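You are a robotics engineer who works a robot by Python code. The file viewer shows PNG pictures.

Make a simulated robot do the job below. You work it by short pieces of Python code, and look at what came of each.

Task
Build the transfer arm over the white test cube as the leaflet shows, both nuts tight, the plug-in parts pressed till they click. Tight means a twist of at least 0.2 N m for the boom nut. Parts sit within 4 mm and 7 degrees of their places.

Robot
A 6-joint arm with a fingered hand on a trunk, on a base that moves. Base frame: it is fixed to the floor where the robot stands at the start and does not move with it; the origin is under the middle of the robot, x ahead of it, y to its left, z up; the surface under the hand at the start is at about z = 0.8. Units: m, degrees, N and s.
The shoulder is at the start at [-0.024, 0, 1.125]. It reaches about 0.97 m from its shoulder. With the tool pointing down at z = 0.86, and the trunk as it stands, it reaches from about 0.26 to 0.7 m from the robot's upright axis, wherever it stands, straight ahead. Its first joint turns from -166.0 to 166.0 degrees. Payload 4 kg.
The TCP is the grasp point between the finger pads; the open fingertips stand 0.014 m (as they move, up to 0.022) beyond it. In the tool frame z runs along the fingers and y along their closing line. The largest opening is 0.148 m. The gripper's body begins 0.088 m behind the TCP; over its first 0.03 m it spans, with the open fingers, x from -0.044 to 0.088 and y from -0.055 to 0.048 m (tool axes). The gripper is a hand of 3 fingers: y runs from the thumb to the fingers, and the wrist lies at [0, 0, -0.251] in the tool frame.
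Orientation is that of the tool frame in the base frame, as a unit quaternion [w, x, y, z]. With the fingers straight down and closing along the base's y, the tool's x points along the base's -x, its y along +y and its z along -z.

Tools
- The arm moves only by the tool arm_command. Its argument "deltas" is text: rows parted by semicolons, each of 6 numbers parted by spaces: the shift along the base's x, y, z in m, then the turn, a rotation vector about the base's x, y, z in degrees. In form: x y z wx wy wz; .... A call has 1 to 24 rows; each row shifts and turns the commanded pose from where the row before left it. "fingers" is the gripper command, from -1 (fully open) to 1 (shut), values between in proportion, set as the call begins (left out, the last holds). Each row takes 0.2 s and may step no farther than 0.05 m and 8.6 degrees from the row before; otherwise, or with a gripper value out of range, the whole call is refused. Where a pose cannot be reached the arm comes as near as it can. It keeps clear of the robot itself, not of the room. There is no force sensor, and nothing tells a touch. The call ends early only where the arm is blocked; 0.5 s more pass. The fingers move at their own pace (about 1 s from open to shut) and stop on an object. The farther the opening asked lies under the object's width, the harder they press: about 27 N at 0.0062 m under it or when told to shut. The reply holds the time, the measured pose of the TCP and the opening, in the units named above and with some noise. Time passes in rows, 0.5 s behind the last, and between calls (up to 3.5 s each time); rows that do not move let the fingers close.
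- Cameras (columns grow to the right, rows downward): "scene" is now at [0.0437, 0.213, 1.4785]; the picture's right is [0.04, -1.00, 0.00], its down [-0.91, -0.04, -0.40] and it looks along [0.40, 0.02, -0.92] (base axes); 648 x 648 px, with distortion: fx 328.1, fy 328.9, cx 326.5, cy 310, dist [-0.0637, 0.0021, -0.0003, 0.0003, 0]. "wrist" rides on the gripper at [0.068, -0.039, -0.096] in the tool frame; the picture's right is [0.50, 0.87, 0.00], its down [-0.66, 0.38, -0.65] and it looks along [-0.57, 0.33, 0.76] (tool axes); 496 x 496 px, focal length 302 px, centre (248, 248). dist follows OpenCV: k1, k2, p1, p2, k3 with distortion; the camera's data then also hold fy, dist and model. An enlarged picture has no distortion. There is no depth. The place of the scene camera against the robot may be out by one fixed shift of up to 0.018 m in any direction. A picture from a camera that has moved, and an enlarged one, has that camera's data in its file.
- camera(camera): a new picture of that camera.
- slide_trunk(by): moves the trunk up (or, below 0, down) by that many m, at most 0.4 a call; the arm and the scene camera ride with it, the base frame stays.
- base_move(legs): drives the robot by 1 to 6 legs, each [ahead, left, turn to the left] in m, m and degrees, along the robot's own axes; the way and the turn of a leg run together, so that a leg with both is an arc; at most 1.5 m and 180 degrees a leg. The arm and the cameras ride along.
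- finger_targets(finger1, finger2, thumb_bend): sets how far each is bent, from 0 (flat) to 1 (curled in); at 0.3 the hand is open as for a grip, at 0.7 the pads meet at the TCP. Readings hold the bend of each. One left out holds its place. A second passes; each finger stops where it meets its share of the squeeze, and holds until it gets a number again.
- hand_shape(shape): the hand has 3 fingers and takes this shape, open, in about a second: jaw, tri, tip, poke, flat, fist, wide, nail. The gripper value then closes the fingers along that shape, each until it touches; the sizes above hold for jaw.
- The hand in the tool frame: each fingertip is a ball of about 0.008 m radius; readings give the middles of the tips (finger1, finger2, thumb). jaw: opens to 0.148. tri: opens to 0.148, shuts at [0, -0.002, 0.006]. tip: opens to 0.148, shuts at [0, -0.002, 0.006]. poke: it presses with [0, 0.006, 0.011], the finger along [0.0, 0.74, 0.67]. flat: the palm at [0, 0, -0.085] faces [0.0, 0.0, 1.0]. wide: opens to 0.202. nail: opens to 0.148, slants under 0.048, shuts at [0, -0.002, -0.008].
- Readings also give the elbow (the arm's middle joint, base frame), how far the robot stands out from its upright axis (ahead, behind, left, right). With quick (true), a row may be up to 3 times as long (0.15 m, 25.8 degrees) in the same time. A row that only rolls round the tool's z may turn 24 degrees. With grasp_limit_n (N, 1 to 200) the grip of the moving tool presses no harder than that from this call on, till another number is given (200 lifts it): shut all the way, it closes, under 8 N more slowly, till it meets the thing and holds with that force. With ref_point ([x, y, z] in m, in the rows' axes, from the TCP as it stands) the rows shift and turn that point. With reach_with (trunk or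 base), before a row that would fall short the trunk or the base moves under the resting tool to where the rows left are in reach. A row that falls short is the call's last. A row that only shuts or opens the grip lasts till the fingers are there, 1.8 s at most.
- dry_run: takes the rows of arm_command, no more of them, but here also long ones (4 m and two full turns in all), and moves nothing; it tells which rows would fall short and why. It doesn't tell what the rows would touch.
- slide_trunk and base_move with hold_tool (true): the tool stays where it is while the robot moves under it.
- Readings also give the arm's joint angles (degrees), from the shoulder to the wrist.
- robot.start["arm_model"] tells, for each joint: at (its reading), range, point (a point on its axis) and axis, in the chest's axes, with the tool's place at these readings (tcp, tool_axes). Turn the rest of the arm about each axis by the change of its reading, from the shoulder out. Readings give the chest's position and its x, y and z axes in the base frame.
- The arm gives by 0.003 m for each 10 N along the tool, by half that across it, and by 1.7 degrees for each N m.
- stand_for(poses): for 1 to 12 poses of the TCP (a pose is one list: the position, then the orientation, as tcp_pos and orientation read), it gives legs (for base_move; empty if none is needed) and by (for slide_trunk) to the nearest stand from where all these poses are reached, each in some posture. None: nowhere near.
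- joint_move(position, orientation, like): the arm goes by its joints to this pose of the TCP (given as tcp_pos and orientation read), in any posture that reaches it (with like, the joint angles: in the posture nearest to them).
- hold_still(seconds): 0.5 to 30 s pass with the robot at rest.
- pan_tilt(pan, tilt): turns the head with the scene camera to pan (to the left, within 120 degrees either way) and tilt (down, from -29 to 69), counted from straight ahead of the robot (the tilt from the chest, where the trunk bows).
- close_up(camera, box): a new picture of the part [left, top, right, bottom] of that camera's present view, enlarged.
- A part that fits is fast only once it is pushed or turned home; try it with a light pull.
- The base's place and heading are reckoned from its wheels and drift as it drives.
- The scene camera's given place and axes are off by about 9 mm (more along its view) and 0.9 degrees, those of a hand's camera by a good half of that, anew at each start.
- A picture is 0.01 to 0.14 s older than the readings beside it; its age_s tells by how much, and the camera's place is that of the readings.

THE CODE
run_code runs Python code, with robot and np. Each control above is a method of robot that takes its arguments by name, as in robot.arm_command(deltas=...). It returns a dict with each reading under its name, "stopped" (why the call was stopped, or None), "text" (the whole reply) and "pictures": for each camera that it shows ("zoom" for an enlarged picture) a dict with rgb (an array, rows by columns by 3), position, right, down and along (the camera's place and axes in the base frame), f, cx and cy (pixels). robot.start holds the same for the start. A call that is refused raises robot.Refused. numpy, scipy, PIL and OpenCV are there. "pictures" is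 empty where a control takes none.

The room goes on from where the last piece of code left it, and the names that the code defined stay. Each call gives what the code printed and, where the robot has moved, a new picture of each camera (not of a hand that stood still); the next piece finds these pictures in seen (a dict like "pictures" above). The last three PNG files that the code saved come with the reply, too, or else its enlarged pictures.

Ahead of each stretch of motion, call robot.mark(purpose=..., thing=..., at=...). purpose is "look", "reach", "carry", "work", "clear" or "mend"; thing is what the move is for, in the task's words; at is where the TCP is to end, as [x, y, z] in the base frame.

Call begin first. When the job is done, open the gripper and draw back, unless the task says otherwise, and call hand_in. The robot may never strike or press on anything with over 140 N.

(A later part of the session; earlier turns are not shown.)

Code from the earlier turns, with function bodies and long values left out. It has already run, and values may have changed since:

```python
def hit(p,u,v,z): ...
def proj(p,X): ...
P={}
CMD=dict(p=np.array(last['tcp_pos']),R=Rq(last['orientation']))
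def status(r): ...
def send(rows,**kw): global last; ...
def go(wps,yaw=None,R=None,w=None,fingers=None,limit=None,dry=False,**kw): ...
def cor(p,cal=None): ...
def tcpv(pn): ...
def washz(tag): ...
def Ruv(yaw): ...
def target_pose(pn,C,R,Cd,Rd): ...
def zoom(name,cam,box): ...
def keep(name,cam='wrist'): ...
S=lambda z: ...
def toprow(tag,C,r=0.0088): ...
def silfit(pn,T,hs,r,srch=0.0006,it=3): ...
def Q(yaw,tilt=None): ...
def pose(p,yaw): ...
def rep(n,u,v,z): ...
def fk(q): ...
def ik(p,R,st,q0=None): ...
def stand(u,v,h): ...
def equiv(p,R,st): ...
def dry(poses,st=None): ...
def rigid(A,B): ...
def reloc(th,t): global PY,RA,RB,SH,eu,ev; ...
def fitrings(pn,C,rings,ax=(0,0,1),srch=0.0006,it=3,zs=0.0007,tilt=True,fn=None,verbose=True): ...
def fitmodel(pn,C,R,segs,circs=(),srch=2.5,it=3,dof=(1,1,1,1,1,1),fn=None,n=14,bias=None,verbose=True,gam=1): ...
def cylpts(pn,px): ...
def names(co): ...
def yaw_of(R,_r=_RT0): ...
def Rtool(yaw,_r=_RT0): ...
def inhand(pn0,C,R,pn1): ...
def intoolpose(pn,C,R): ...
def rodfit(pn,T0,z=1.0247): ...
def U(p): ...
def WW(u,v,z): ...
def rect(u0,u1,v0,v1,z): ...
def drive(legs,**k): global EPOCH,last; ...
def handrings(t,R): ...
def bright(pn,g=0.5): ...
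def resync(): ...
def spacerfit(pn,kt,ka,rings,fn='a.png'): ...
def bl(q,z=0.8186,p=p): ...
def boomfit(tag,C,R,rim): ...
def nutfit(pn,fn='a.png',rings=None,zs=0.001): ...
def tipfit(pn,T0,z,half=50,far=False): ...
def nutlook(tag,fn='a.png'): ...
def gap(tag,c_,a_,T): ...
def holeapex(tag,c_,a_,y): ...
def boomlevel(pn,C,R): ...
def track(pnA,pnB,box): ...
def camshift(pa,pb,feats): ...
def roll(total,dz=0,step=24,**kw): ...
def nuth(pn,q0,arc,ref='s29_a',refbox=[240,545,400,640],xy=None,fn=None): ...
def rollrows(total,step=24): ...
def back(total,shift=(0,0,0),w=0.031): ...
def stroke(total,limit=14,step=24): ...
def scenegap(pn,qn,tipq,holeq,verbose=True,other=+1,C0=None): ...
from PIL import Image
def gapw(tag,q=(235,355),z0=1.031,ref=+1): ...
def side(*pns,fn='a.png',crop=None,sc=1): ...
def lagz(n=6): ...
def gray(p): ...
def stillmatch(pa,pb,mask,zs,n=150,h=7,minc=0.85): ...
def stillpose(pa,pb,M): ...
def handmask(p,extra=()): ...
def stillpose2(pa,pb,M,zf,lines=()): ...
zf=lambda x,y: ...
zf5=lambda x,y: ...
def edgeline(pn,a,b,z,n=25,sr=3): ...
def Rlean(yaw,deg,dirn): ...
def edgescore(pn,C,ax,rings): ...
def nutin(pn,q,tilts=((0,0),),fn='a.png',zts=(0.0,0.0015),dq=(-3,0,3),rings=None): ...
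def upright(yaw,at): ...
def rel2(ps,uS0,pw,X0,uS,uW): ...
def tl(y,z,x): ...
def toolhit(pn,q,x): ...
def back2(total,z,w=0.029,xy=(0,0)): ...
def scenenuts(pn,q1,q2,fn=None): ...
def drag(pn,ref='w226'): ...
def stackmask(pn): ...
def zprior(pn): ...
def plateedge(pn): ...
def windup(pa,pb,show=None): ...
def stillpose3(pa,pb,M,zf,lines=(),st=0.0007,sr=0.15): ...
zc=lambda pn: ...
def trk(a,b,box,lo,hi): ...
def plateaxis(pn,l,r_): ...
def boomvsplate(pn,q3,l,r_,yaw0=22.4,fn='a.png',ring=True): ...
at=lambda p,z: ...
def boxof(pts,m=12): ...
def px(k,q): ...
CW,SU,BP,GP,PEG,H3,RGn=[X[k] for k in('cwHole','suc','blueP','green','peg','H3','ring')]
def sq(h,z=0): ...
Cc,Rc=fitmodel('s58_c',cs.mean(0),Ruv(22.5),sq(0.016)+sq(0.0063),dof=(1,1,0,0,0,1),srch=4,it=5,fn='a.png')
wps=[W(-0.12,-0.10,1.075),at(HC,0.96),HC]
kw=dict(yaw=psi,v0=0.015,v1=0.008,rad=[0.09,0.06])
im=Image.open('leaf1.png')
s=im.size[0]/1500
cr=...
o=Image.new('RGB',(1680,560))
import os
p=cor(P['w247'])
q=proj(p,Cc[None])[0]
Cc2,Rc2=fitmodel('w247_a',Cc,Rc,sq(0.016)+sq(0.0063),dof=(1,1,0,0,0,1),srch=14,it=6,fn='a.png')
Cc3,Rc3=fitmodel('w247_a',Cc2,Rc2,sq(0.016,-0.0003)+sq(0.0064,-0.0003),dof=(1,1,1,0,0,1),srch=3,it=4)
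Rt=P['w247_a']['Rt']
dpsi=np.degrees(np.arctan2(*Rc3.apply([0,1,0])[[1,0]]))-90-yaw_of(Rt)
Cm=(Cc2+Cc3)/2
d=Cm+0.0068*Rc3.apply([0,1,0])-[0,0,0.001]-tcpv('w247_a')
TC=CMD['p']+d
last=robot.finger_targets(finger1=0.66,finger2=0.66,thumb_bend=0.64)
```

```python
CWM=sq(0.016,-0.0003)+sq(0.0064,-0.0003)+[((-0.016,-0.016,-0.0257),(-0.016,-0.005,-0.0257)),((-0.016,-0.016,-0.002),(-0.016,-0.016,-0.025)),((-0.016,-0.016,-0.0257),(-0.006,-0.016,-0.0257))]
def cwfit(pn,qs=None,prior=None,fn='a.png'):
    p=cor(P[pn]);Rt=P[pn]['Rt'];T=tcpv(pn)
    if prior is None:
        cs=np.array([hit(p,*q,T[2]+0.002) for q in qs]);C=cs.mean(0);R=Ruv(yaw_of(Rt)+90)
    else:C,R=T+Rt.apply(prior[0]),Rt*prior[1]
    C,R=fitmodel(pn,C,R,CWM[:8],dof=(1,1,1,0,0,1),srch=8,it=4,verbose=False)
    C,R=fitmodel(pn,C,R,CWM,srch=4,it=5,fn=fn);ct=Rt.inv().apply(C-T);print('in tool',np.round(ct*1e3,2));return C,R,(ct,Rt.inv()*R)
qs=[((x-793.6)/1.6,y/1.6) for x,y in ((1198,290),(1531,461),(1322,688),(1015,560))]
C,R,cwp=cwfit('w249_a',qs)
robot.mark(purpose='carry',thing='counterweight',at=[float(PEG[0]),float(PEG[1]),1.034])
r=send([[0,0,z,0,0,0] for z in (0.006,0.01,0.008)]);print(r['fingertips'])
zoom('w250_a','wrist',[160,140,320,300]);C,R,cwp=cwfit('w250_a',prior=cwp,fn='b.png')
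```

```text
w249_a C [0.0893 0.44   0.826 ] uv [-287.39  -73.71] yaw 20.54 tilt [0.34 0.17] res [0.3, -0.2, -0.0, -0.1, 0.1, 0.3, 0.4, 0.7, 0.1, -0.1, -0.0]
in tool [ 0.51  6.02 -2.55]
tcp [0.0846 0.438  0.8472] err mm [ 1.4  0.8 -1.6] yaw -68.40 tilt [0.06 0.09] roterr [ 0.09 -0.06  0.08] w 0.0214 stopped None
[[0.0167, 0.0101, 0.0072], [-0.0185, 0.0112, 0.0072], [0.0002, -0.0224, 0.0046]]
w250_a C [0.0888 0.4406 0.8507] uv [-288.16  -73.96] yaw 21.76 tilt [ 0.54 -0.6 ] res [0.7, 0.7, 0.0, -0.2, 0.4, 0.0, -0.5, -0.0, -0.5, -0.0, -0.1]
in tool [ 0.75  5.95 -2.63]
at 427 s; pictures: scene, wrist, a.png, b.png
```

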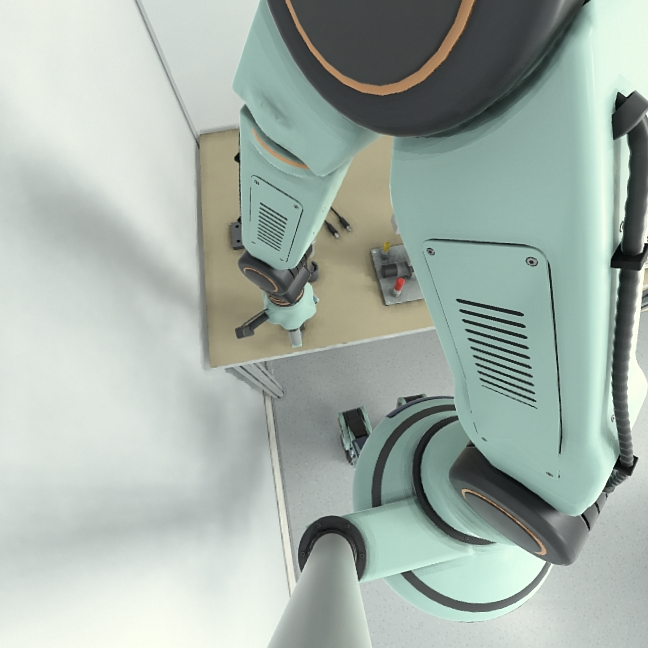

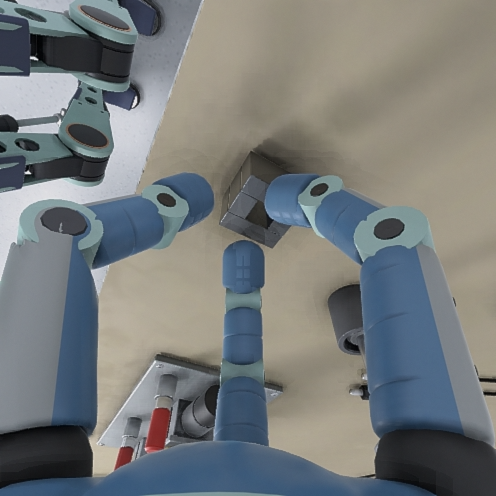

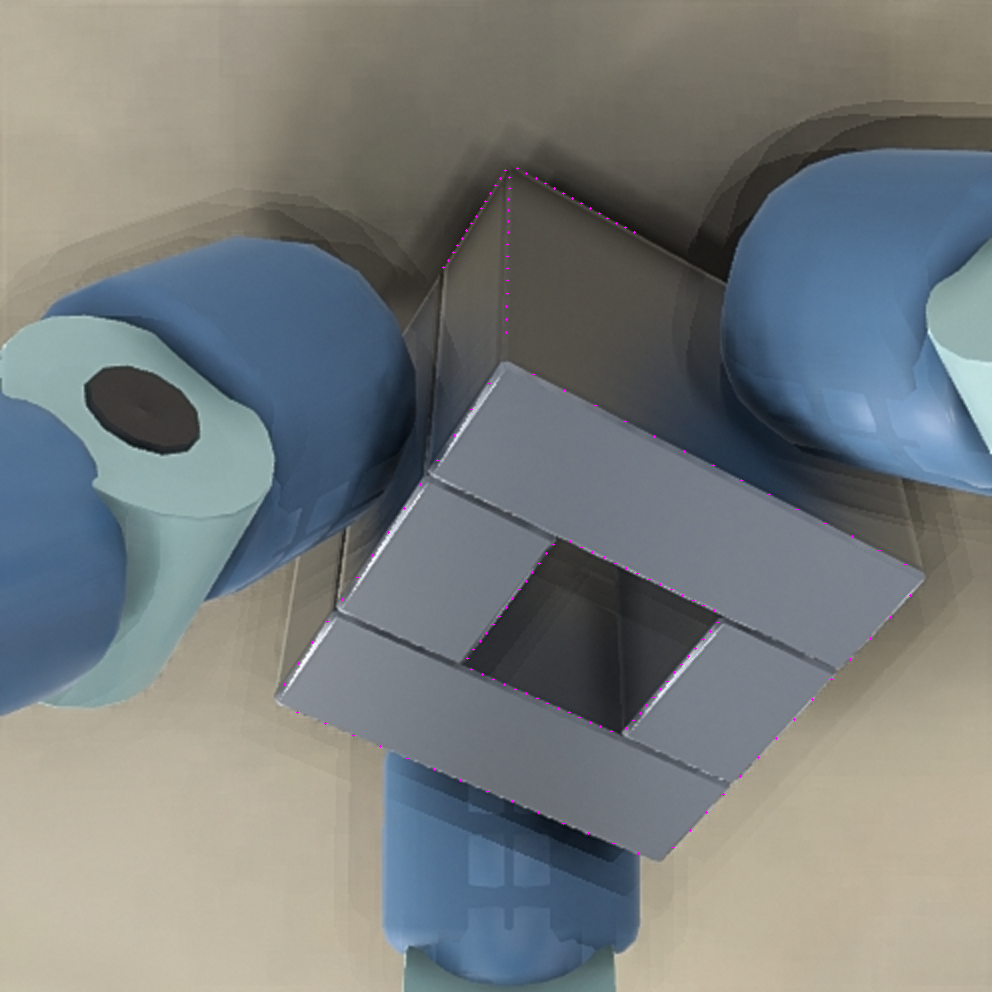

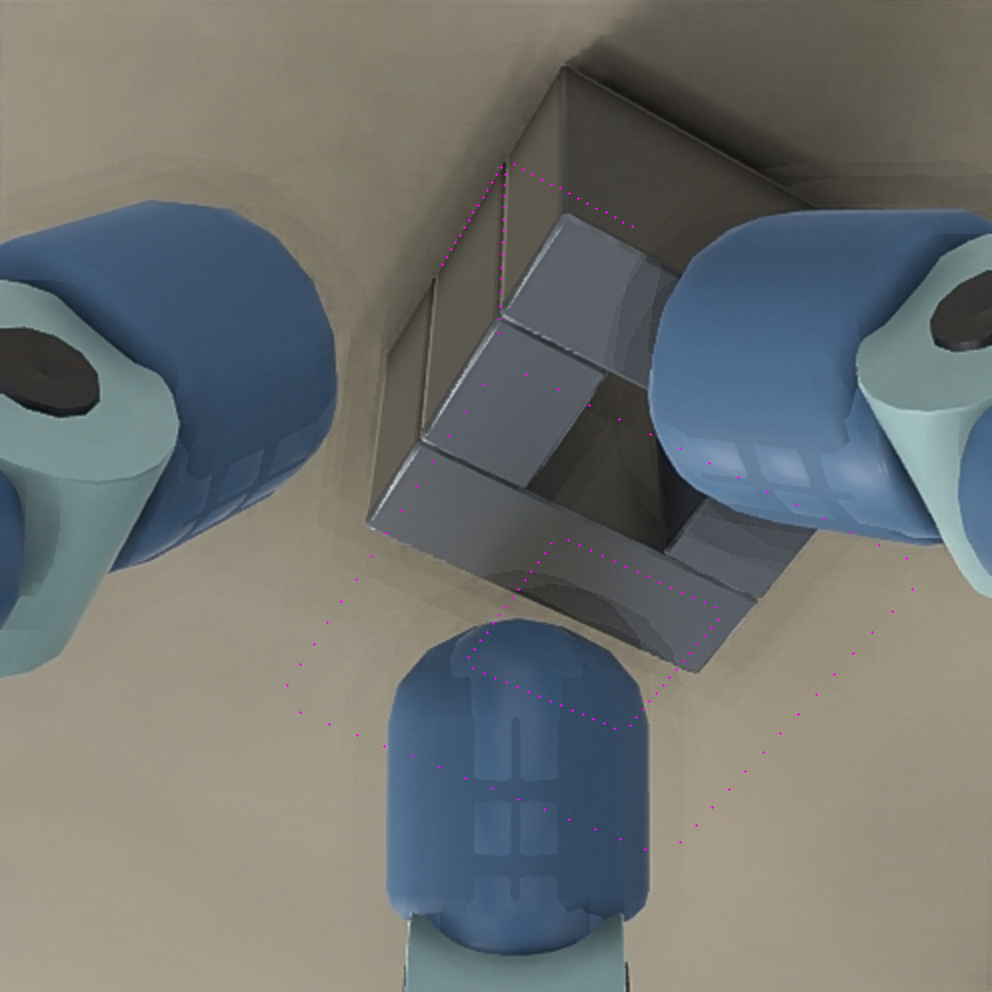

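```python
print(last['bend'],last['fingertips'],last['shape'])
p=cor(P['w250_a']);cs=np.array([hit(p,x/2,y/2,0.825) for x,y in ((567,214),(696,672),(368,524))]);C=(cs[0]+cs[1])/2
vis=[((-0.016,-0.016,-0.0003),(0.016,-0.016,-0.0003)),((0.016,-0.016,-0.0003),(0.016,0.016,-0.0003)),((0.016,0.016,-0.0003),(0.0,0.016,-0.0003)),((-0.016,-0.016,-0.0003),(-0.016,-0.006,-0.0003)),((0.0064,-0.0064,-0.0003),(0.0064,0.0064,-0.0003)),((-0.0064,-0.0064,-0.0003),(0.0064,-0.0064,-0.0003)),((-0.016,-0.016,-0.0257),(-0.016,0.01,-0.0257)),((-0.016,-0.016,-0.0257),(0.016,-0.016,-0.0257))]
Cc4,Rc4=fitmodel('w250_a',C,Ruv(21),vis,dof=(1,1,0,0,0,1),srch=8,it=6,fn='a.png')
Cc5,Rc5=fitmodel('w250_a',Cc4,Rc4,vis,dof=(1,1,1,0,0,1),srch=3,it=4)
print((Cc4-tcpv('w250_a'))*1e3)
```

```text
[0.64, 0.62, 0.61] [[0.0167, 0.0101, 0.0072], [-0.0185, 0.0112, 0.0072], [0.0002, -0.0224, 0.0046]] fingers
w250_a C [0.0945 0.4414 0.825 ] uv [-286.56  -68.41] yaw 21.30 tilt [0. 0.] res [-0.1, -0.4, 0.1, 0.0, 0.0, -0.2, 0.4, 0.3]
w250_a C [0.0944 0.4414 0.8251] uv [-286.63  -68.45] yaw 21.34 tilt [0. 0.] res [-0.0, -0.3, 0.3, -0.1, 0.0, -0.3, 0.2, 0.4]
[ 10.9709   3.6657 -23.0231]
at 427 s; pictures: a.png
```

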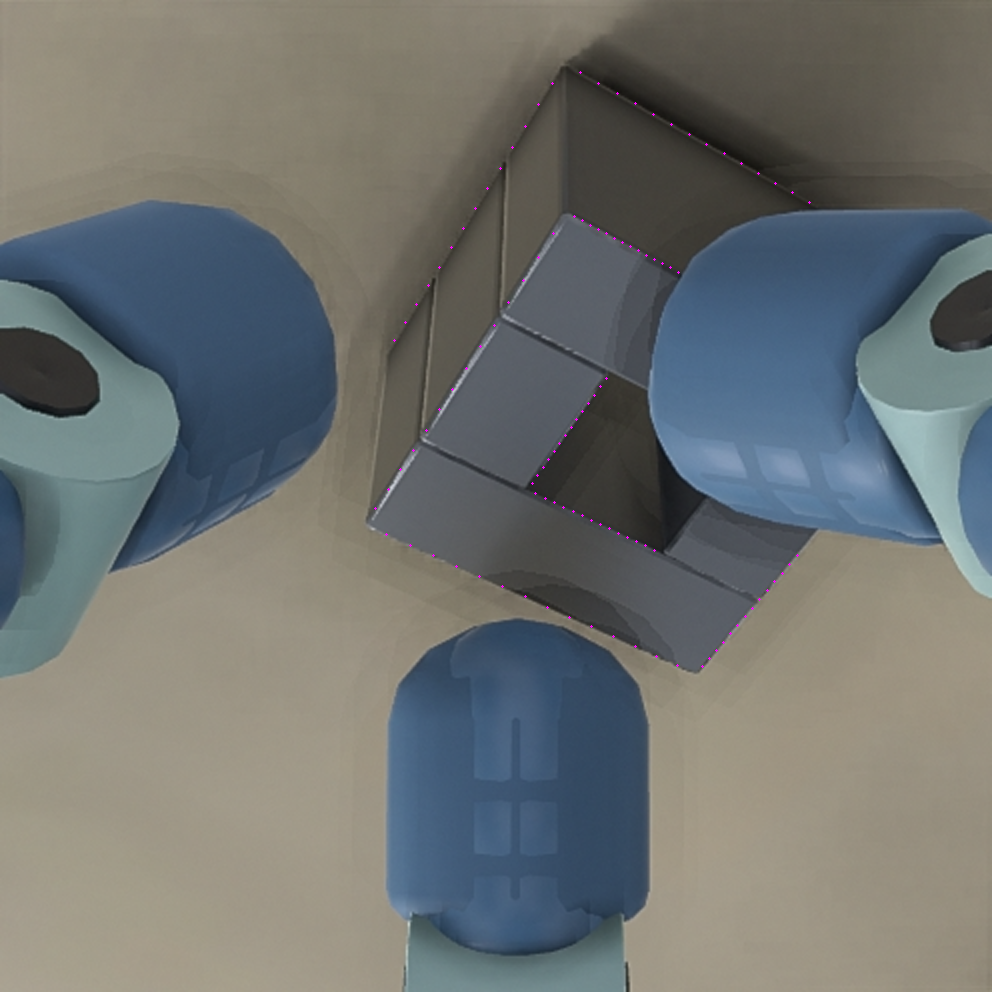

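```python
robot.mark(purpose='mend',thing='counterweight',at=[float(x) for x in Cc4+0.0155*Rc4.apply([0,1,0])])
last=robot.finger_targets(finger1=0.655,finger2=0.655,thumb_bend=0.52);print(last['fingertips'],last['bend'],last['width'])
```

```text
[[0.0149, 0.0075, 0.0055], [-0.0156, 0.0083, 0.0064], [0.001, -0.0417, 0.0059]] [0.65, 0.65, 0.52] 0.0364
at 428 s; pictures: scene, wrist
```

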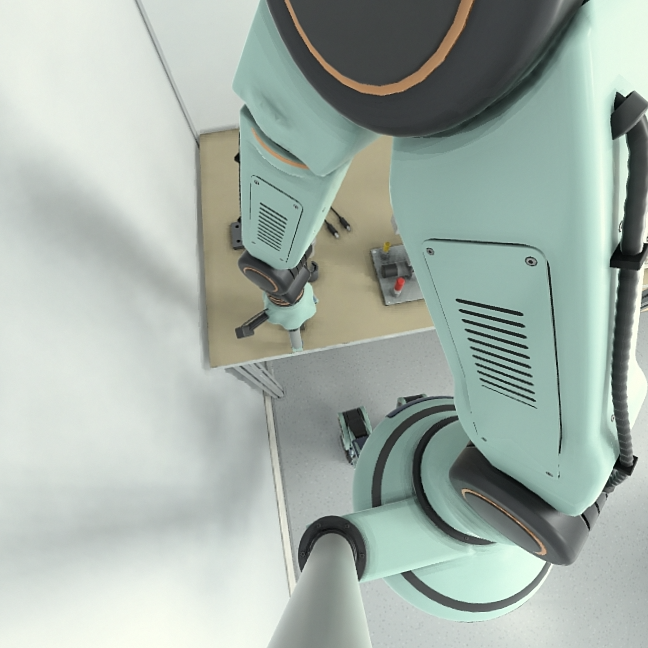

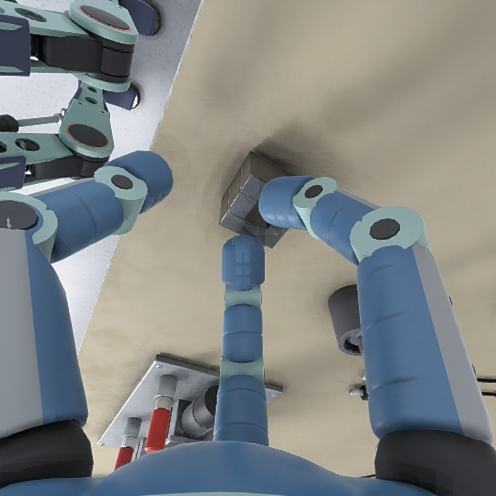

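```python
d=Cc4+0.0185*Rc4.apply([0,1,0])-[0,0,0.001]-tcpv('w250_a');print(d*1e3)
TC=CMD['p']+d
robot.mark(purpose='mend',thing='counterweight',at=[float(x) for x in TC])
rows=[[d[0]*a,d[1]*a,z,0,0,0] for a,z in ((0.25,0.004),(0.45,0.002),(0.3,-0.002),(0,-0.007),(0,-0.008),(0,-0.008))]+[[0,0,d[2]+0.019,0,0,0]]
r=send(rows);print(r['fingertips'])
zoom('w251_a','wrist',[120,120,300,300])
Image.fromarray(P['w251_a']['rgb']).resize((992,992),Image.BICUBIC).save('a.png')
```

```text
[ 28.207   10.3865 -24.0231]
tcp [0.111  0.4489 0.8223] err mm [-0.4  1.3 -2.5] yaw -68.56 tilt [0. 0.] roterr [-0.   -0.   -0.08] w 0.0369 stopped None
[[0.0149, 0.0075, 0.0055], [-0.0156, 0.0083, 0.0064], [0.001, -0.0417, 0.0059]]
at 430 s; pictures: scene, wrist, a.png
```

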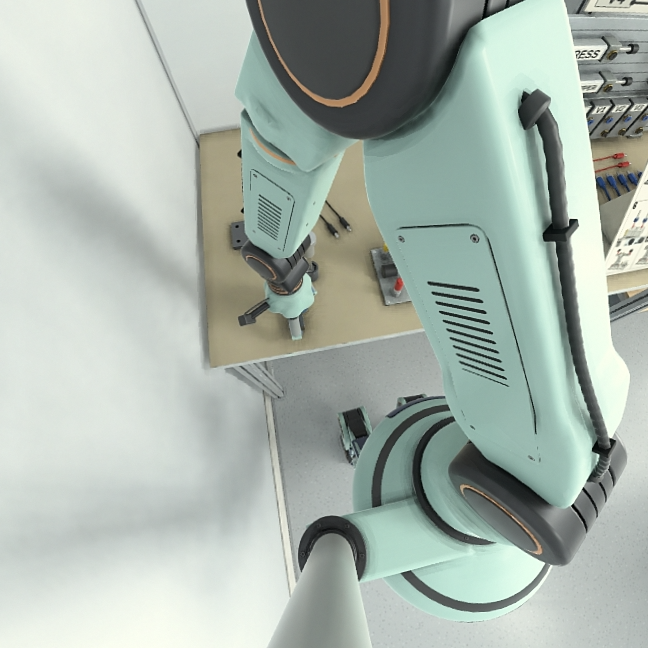

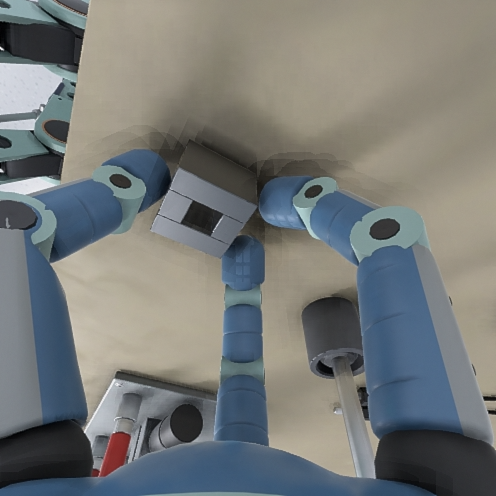

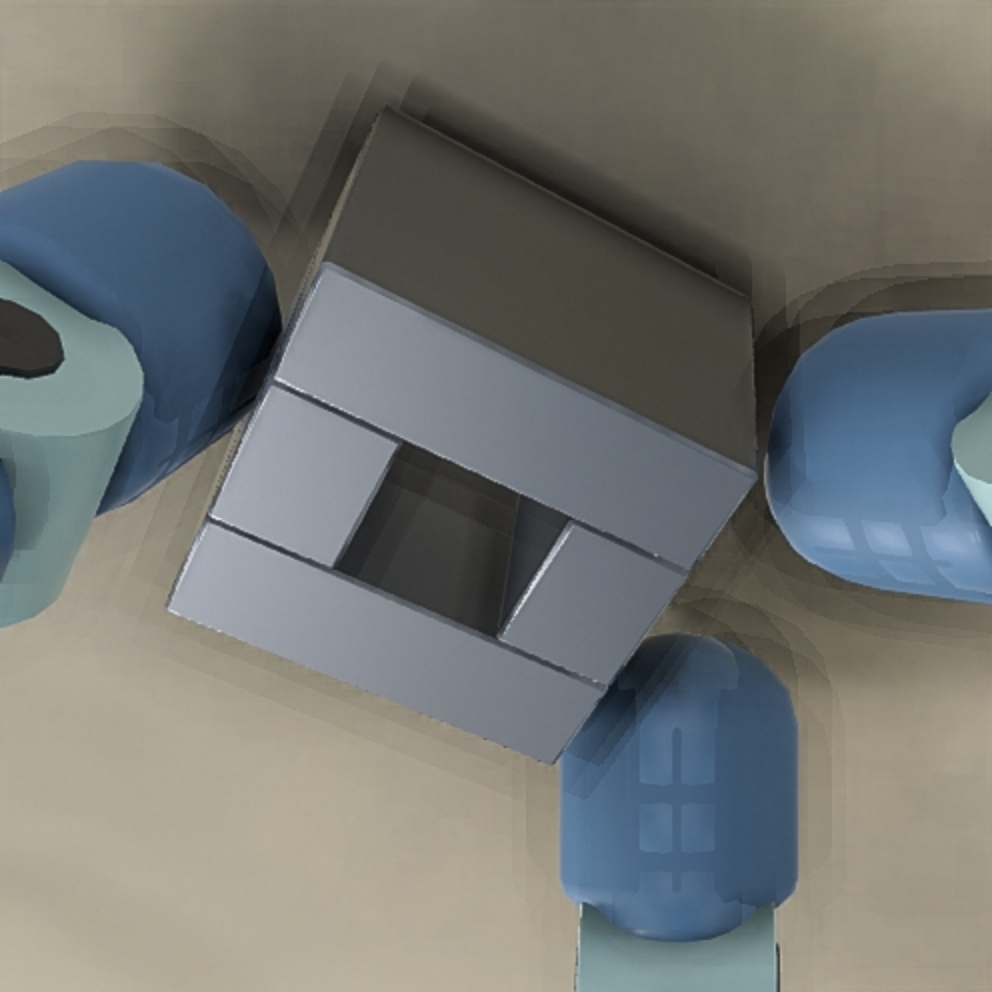

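```python
last=robot.finger_targets(thumb_bend=0.66);print(last['fingertips'],last['bend'],last['width'])
keep('w252');zoom('w252_a','wrist',[120,120,300,300]);side('w251_a','w252_a',sc=1.6,fn='b.png')
Rt=P['w252_a']['Rt'];T=tcpv('w252_a')
CWM=sq(0.016,-0.0003)+sq(0.0064,-0.0003)+[((-0.016,-0.016,-0.0257),(-0.016,0.008,-0.0257))]
C,R,cwp=cwfit('w252_a',prior=(np.array([0,-0.0145,-0.002]),Rt.inv()*Ruv(21.3)))
```

```text
[[0.0149, 0.009, 0.0061], [-0.015, 0.0088, 0.0057], [0.0002, -0.0377, 0.0076]] [0.65, 0.65, 0.56] 0.0347
w252_a C [0.0973 0.4425 0.8254] uv [-286.52  -65.41] yaw 21.46 tilt [ 0.07 -0.07] res [0.8, -0.1, -0.0, -0.2, -0.1, 0.3, 0.2, 0.6, 0.1]
in tool [  0.19 -15.01  -1.55]
at 431 s; pictures: scene, wrist, b.png, a.png
```

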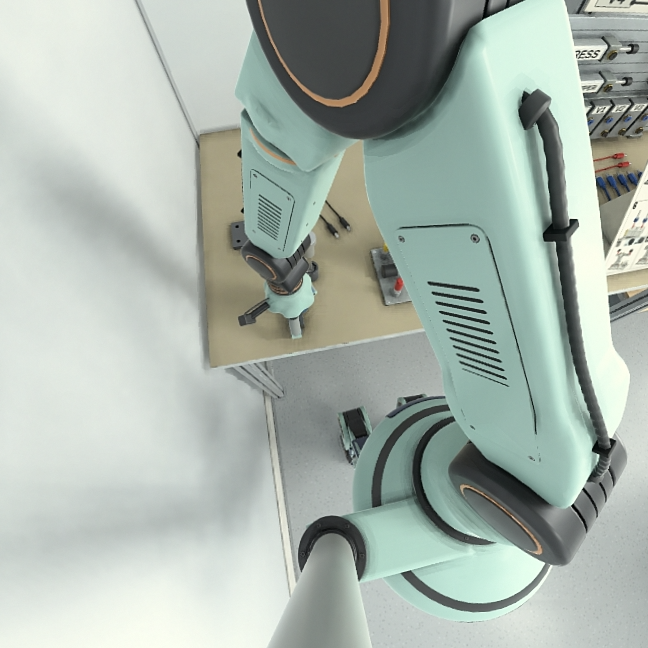

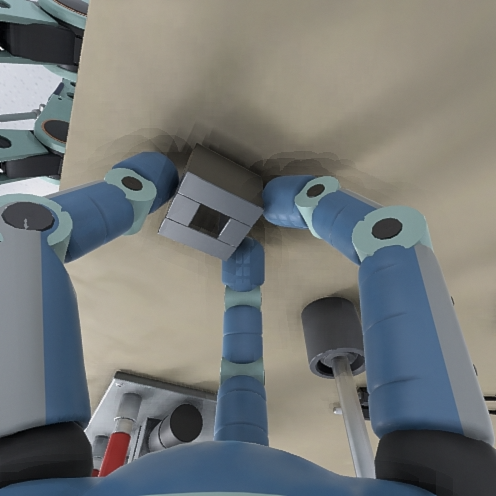

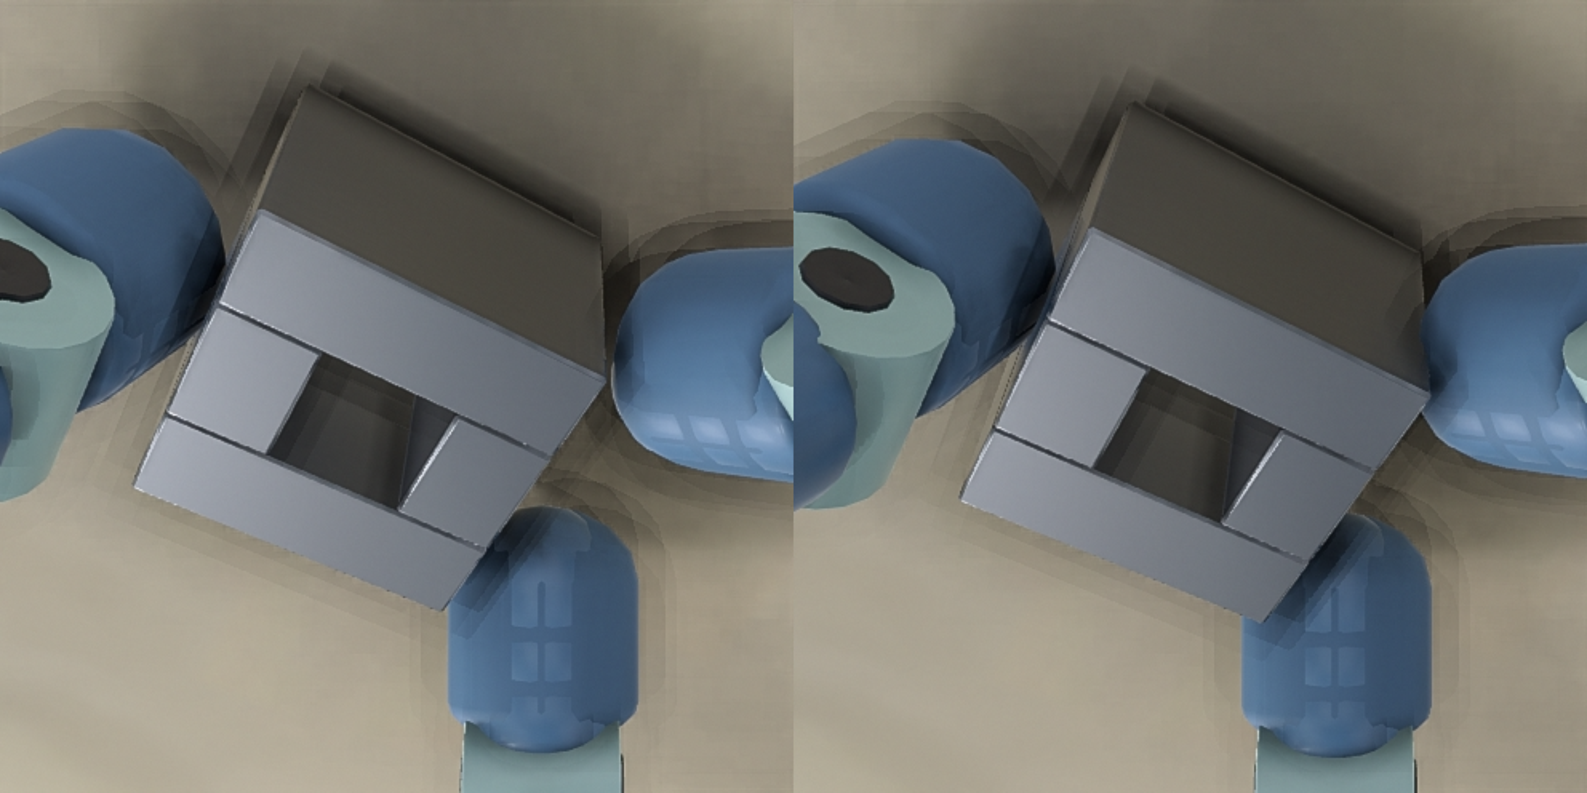

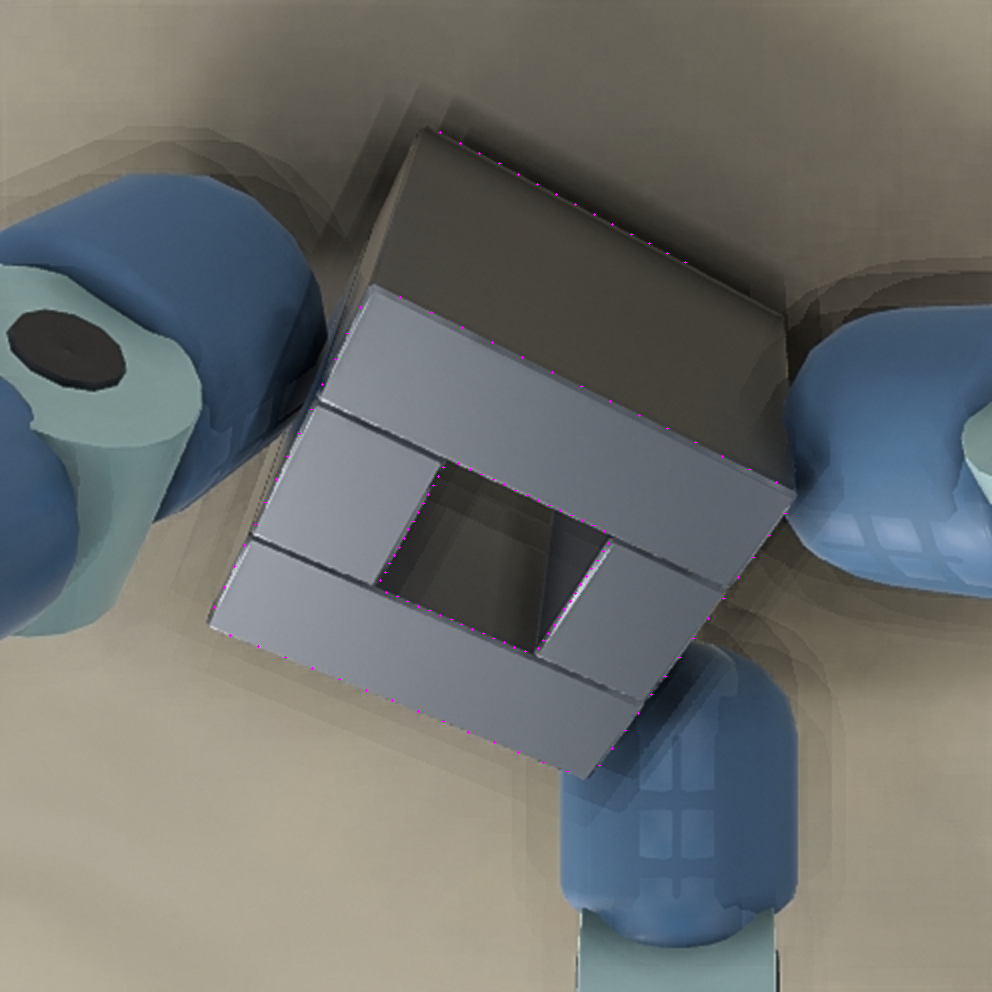

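```python
robot.mark(purpose='carry',thing='counterweight',at=[float(PEG[0]),float(PEG[1]),1.034])
r=send([[0]*6]+[[0,0,z,0,0,0] for z in (0.004,0.006,0.004)],grasp_limit_n=14);print(r['fingertips'],r['bend'])
zoom('w253_a','wrist',[120,120,300,300]);side('w252_a','w253_a',sc=1.6,fn='b.png');C,R,cwp2=cwfit('w253_a',prior=cwp)
```

```text
tcp [0.1123 0.4486 0.8359] err mm [ 0.9  1.  -2.9] yaw -68.56 tilt [0. 0.] roterr [-0.   -0.   -0.08] w 0.0336 stopped None
[[0.0149, 0.009, 0.0061], [-0.015, 0.0088, 0.0057], [-0.0002, -0.0372, 0.0098]] [0.65, 0.65, 0.57]
w253_a C [0.0968 0.4439 0.8401] uv [-287.96  -65.29] yaw 20.13 tilt [ 0.93 -0.81] res [0.8, -0.7, -0.1, 0.7, -0.4, 0.1, 0.4, -0.0, 0.0]
in tool [  1.68 -15.36  -2.5 ]
at 433 s; pictures: scene, wrist, b.png, a.png
```

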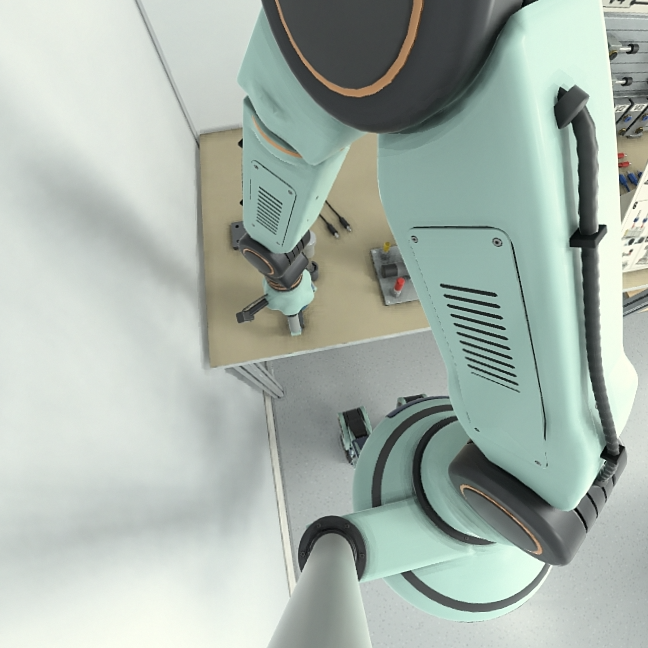

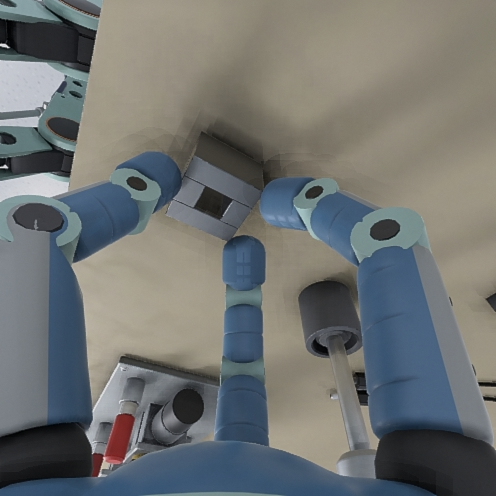

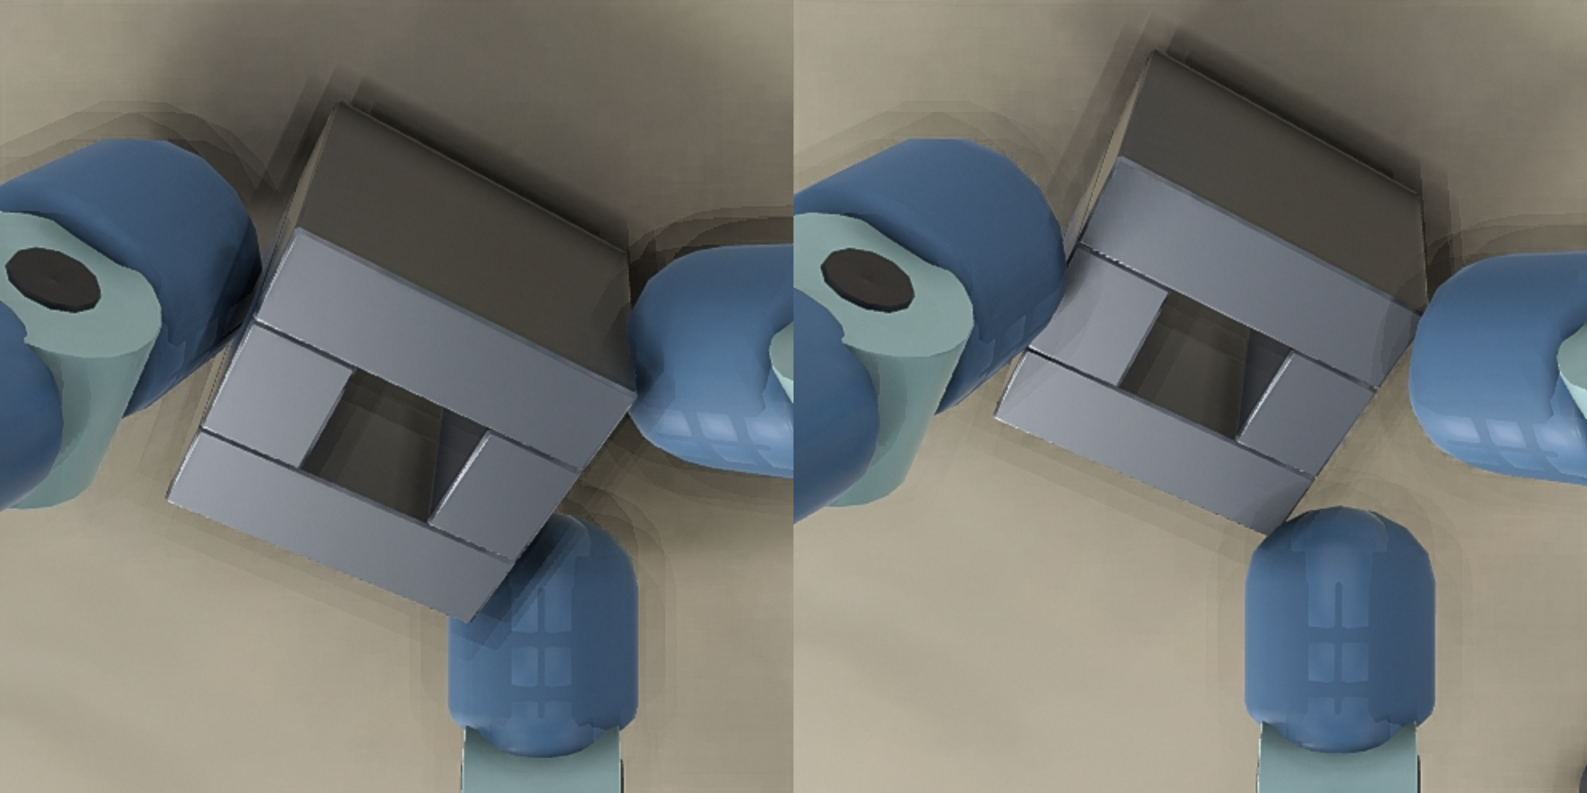

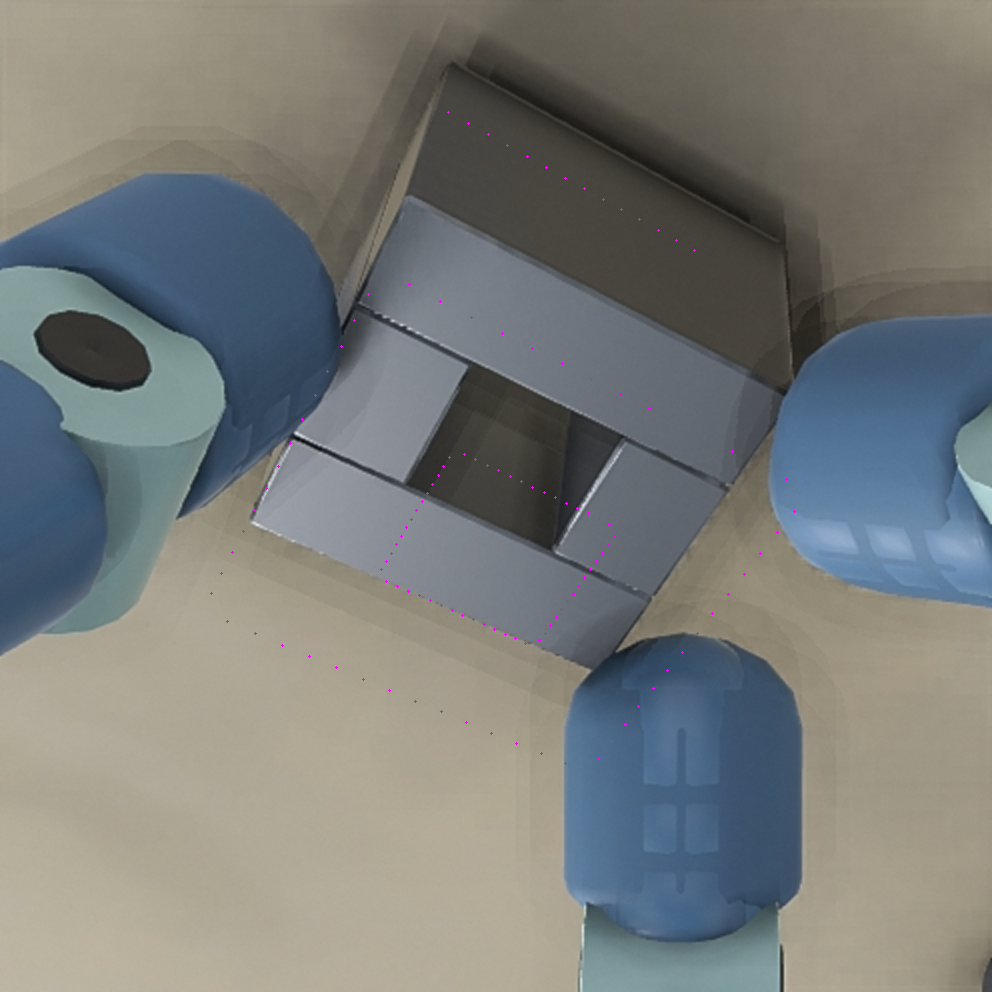

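View /leaf1.png

```text
The path /leaf1.png does not exist. Please provide a valid path.
```

```python
import os
print(os.getcwd())
Image.open('leaf1.png').save('b.png')
zoom('w254_a','wrist',[100,100,340,340])
keep('w254f') if False else None
r=robot.camera(camera='wrist');Image.fromarray(r['pictures']['wrist']['rgb']).resize((992,992),Image.BICUBIC).save('c.png')
side('w254_a',fn='a.png',sc=1.5)
print(CWM)
```

```text
/workdir/runs/start0
[((-0.016, -0.016, -0.0003), (0.016, -0.016, -0.0003)), ((0.016, -0.016, -0.0003), (0.016, 0.016, -0.0003)), ((0.016, 0.016, -0.0003), (-0.016, 0.016, -0.0003)), ((-0.016, 0.016, -0.0003), (-0.016, -0.016, -0.0003)), ((-0.0064, -0.0064, -0.0003), (0.0064, -0.0064, -0.0003)), ((0.0064, -0.0064, -0.0003), (0.0064, 0.0064, -0.0003)), ((0.0064, 0.0064, -0.0003), (-0.0064, 0.0064, -0.0003)), ((-0.0064, 0.0064, -0.0003), (-0.0064, -0.0064, -0.0003)), ((-0.016, -0.016, -0.0257), (-0.016, 0.008, -0.0257))]
at 433 s; pictures: b.png, c.png, a.png
```

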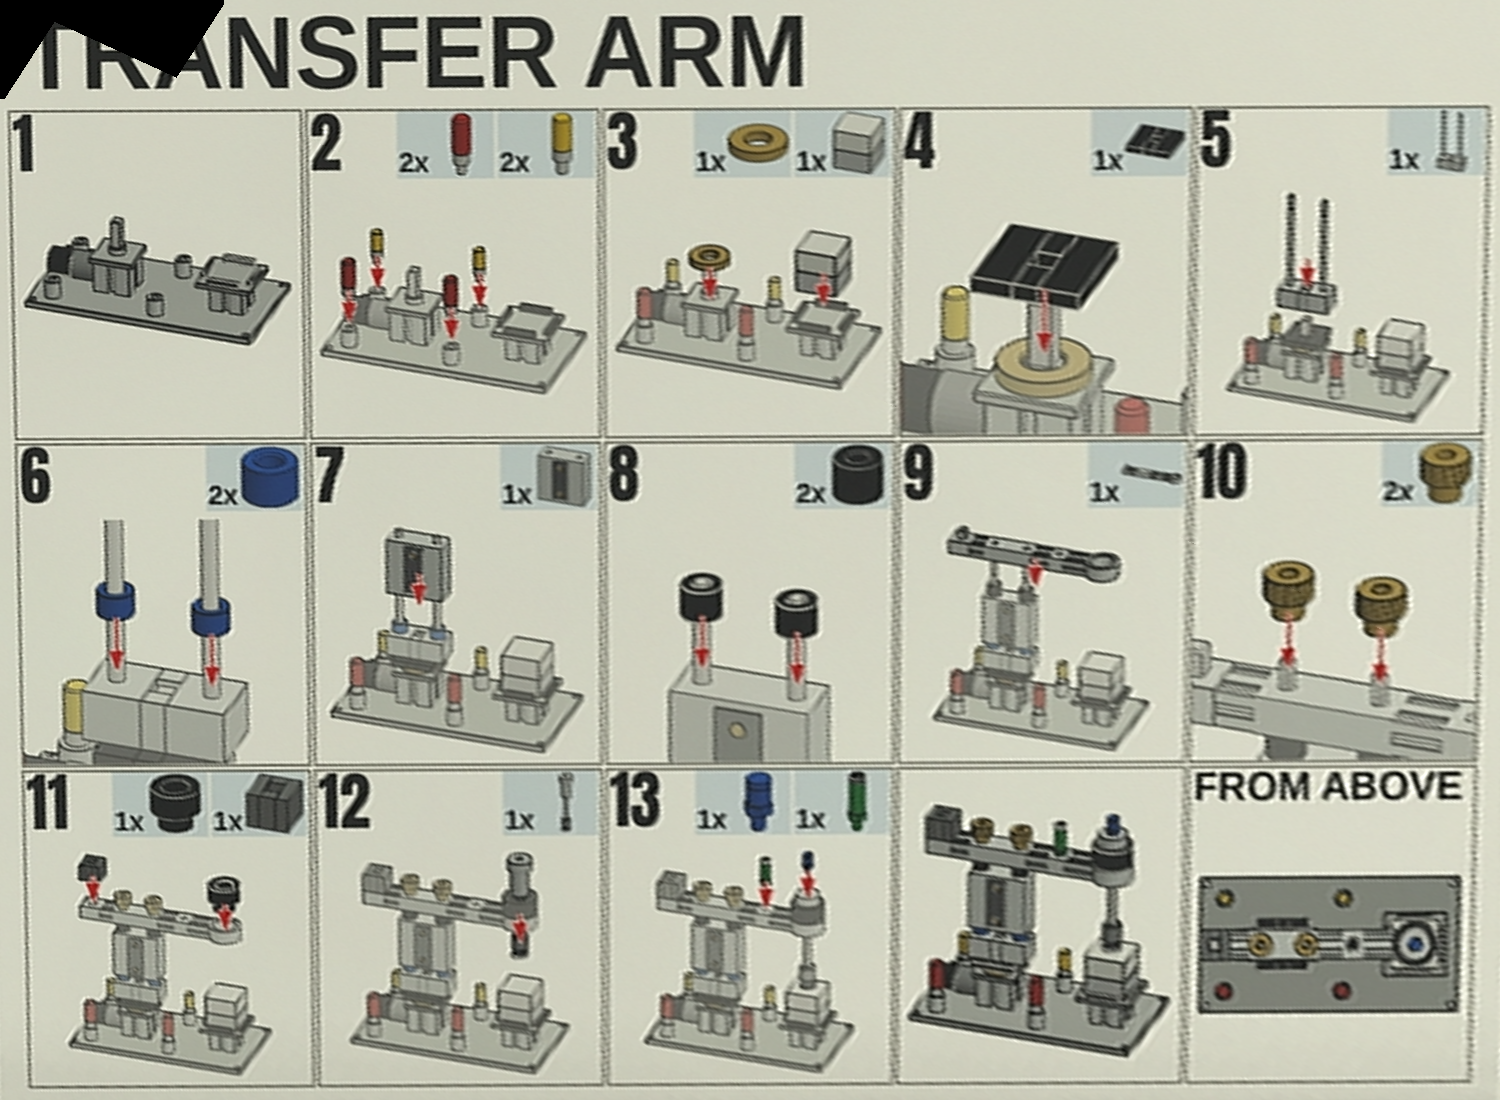

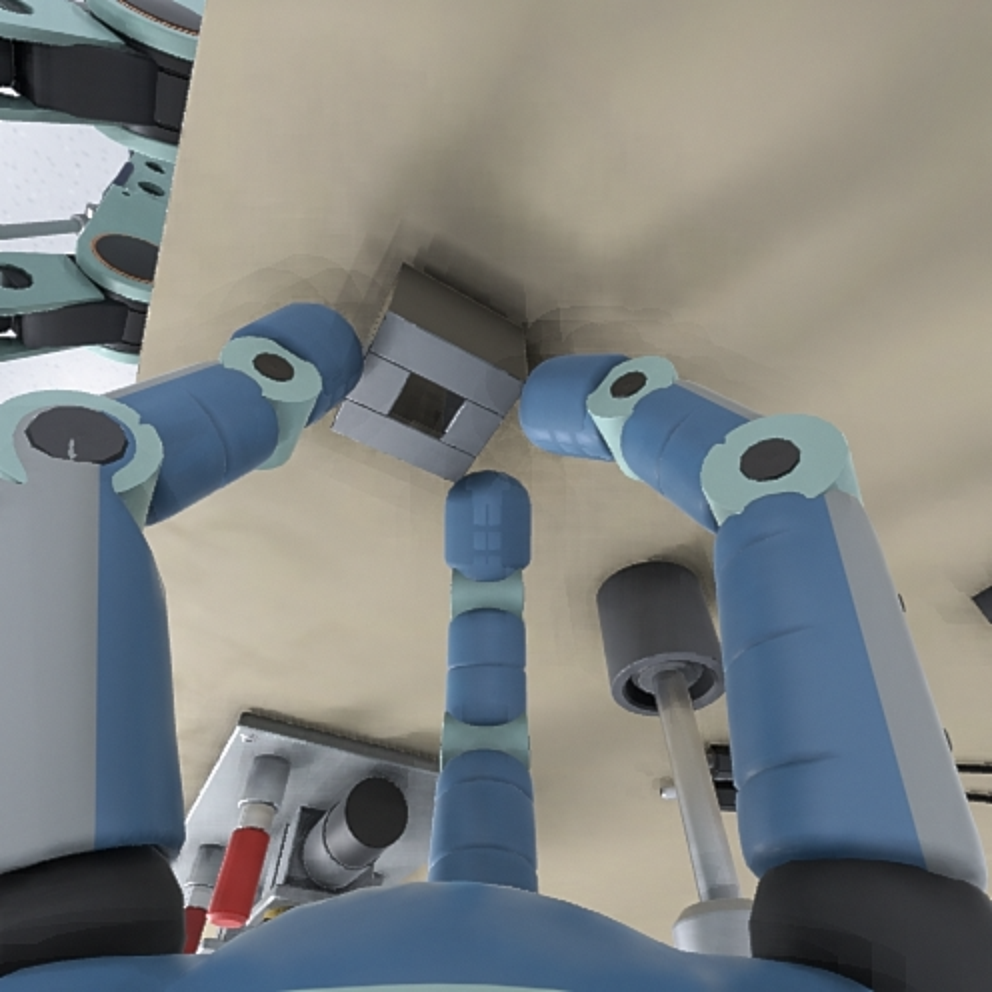

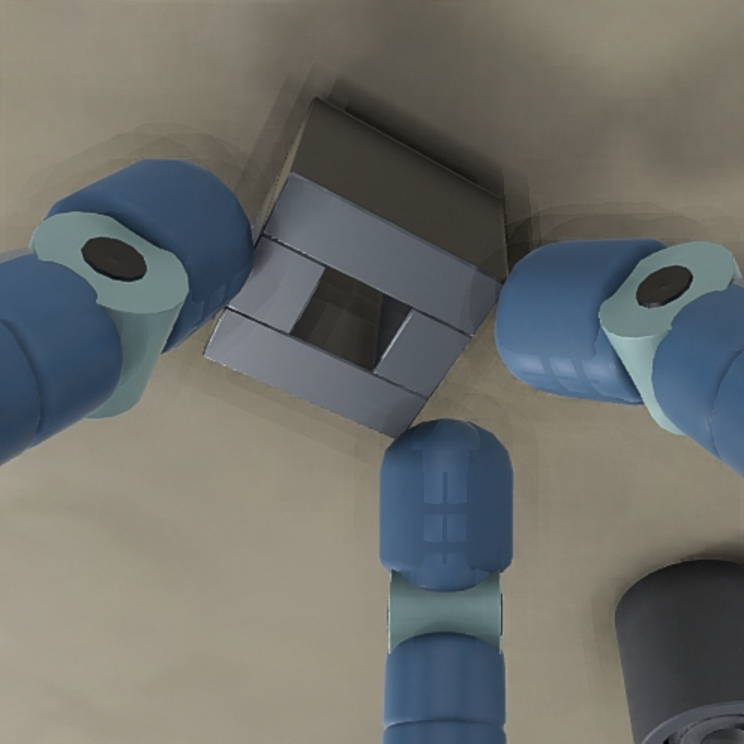

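```python
pn='w254_a';p=cor(P[pn]);qs=[(196.7,114.7),(336.7,188.7),(263.3,291.3),(136,237.3)]
cs=np.array([hit(p,*q,0.825) for q in qs]);print(cs,[np.linalg.norm(cs[i]-cs[i-1]) for i in range(4)])
C,R=fitmodel(pn,cs.mean(0),Ruv(21.4),CWM[:8],dof=(1,1,1,0,0,1),srch=6,it=4)
C,R=fitmodel(pn,C,R,CWM,srch=3,it=5,fn='a.png')
print('in tool',P[pn]['Rt'].inv().apply(C-tcpv(pn))*1e3, yaw_of(P[pn]['Rt']))
print(P[pn].keys())
print(PEG,H3,RGn,SU,BP,GP)
```

```text
[[0.0779 0.452  0.825 ]
 [0.1067 0.463  0.825 ]
 [0.118  0.4335 0.825 ]
 [0.0894 0.4221 0.825 ]] [np.float64(0.0321229338957665), np.float64(0.0308905404081842), np.float64(0.03157055447936833), np.float64(0.030758424299492652)]
w254_a C [0.098  0.4428 0.8256] uv [-286.44  -64.67] yaw 21.66 tilt [0. 0.] res [0.3, 0.2, 0.0, -0.3, -0.2, -1.4, -0.1, 0.2]
w254_a C [0.0979 0.4429 0.8259] uv [-286.58  -64.71] yaw 21.64 tilt [ 0.11 -0.17] res [0.3, 0.1, 0.1, -0.3, -0.1, -1.4, 0.0, 0.2, 0.1]
in tool [  0.3122 -14.7682  11.7515] -68.48763823148236
dict_keys(['position', 'right', 'down', 'along', 'f', 'cx', 'cy', 'age_s', 'rgb', 'epoch', 'cam', 'rawpos', 'tcp', 'Rt', 'tips', 'view', 'cmd', 'read', 'cmdR'])
[0.2455 0.2748 1.0087] [0.3014 0.14   1.0087] [0.3264 0.08   1.0087] [0.2149 0.4386 0.9487] [0.2792 0.5819 0.8312] [0.3343 0.5593 0.8492]
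at 433 s; pictures: a.png
```

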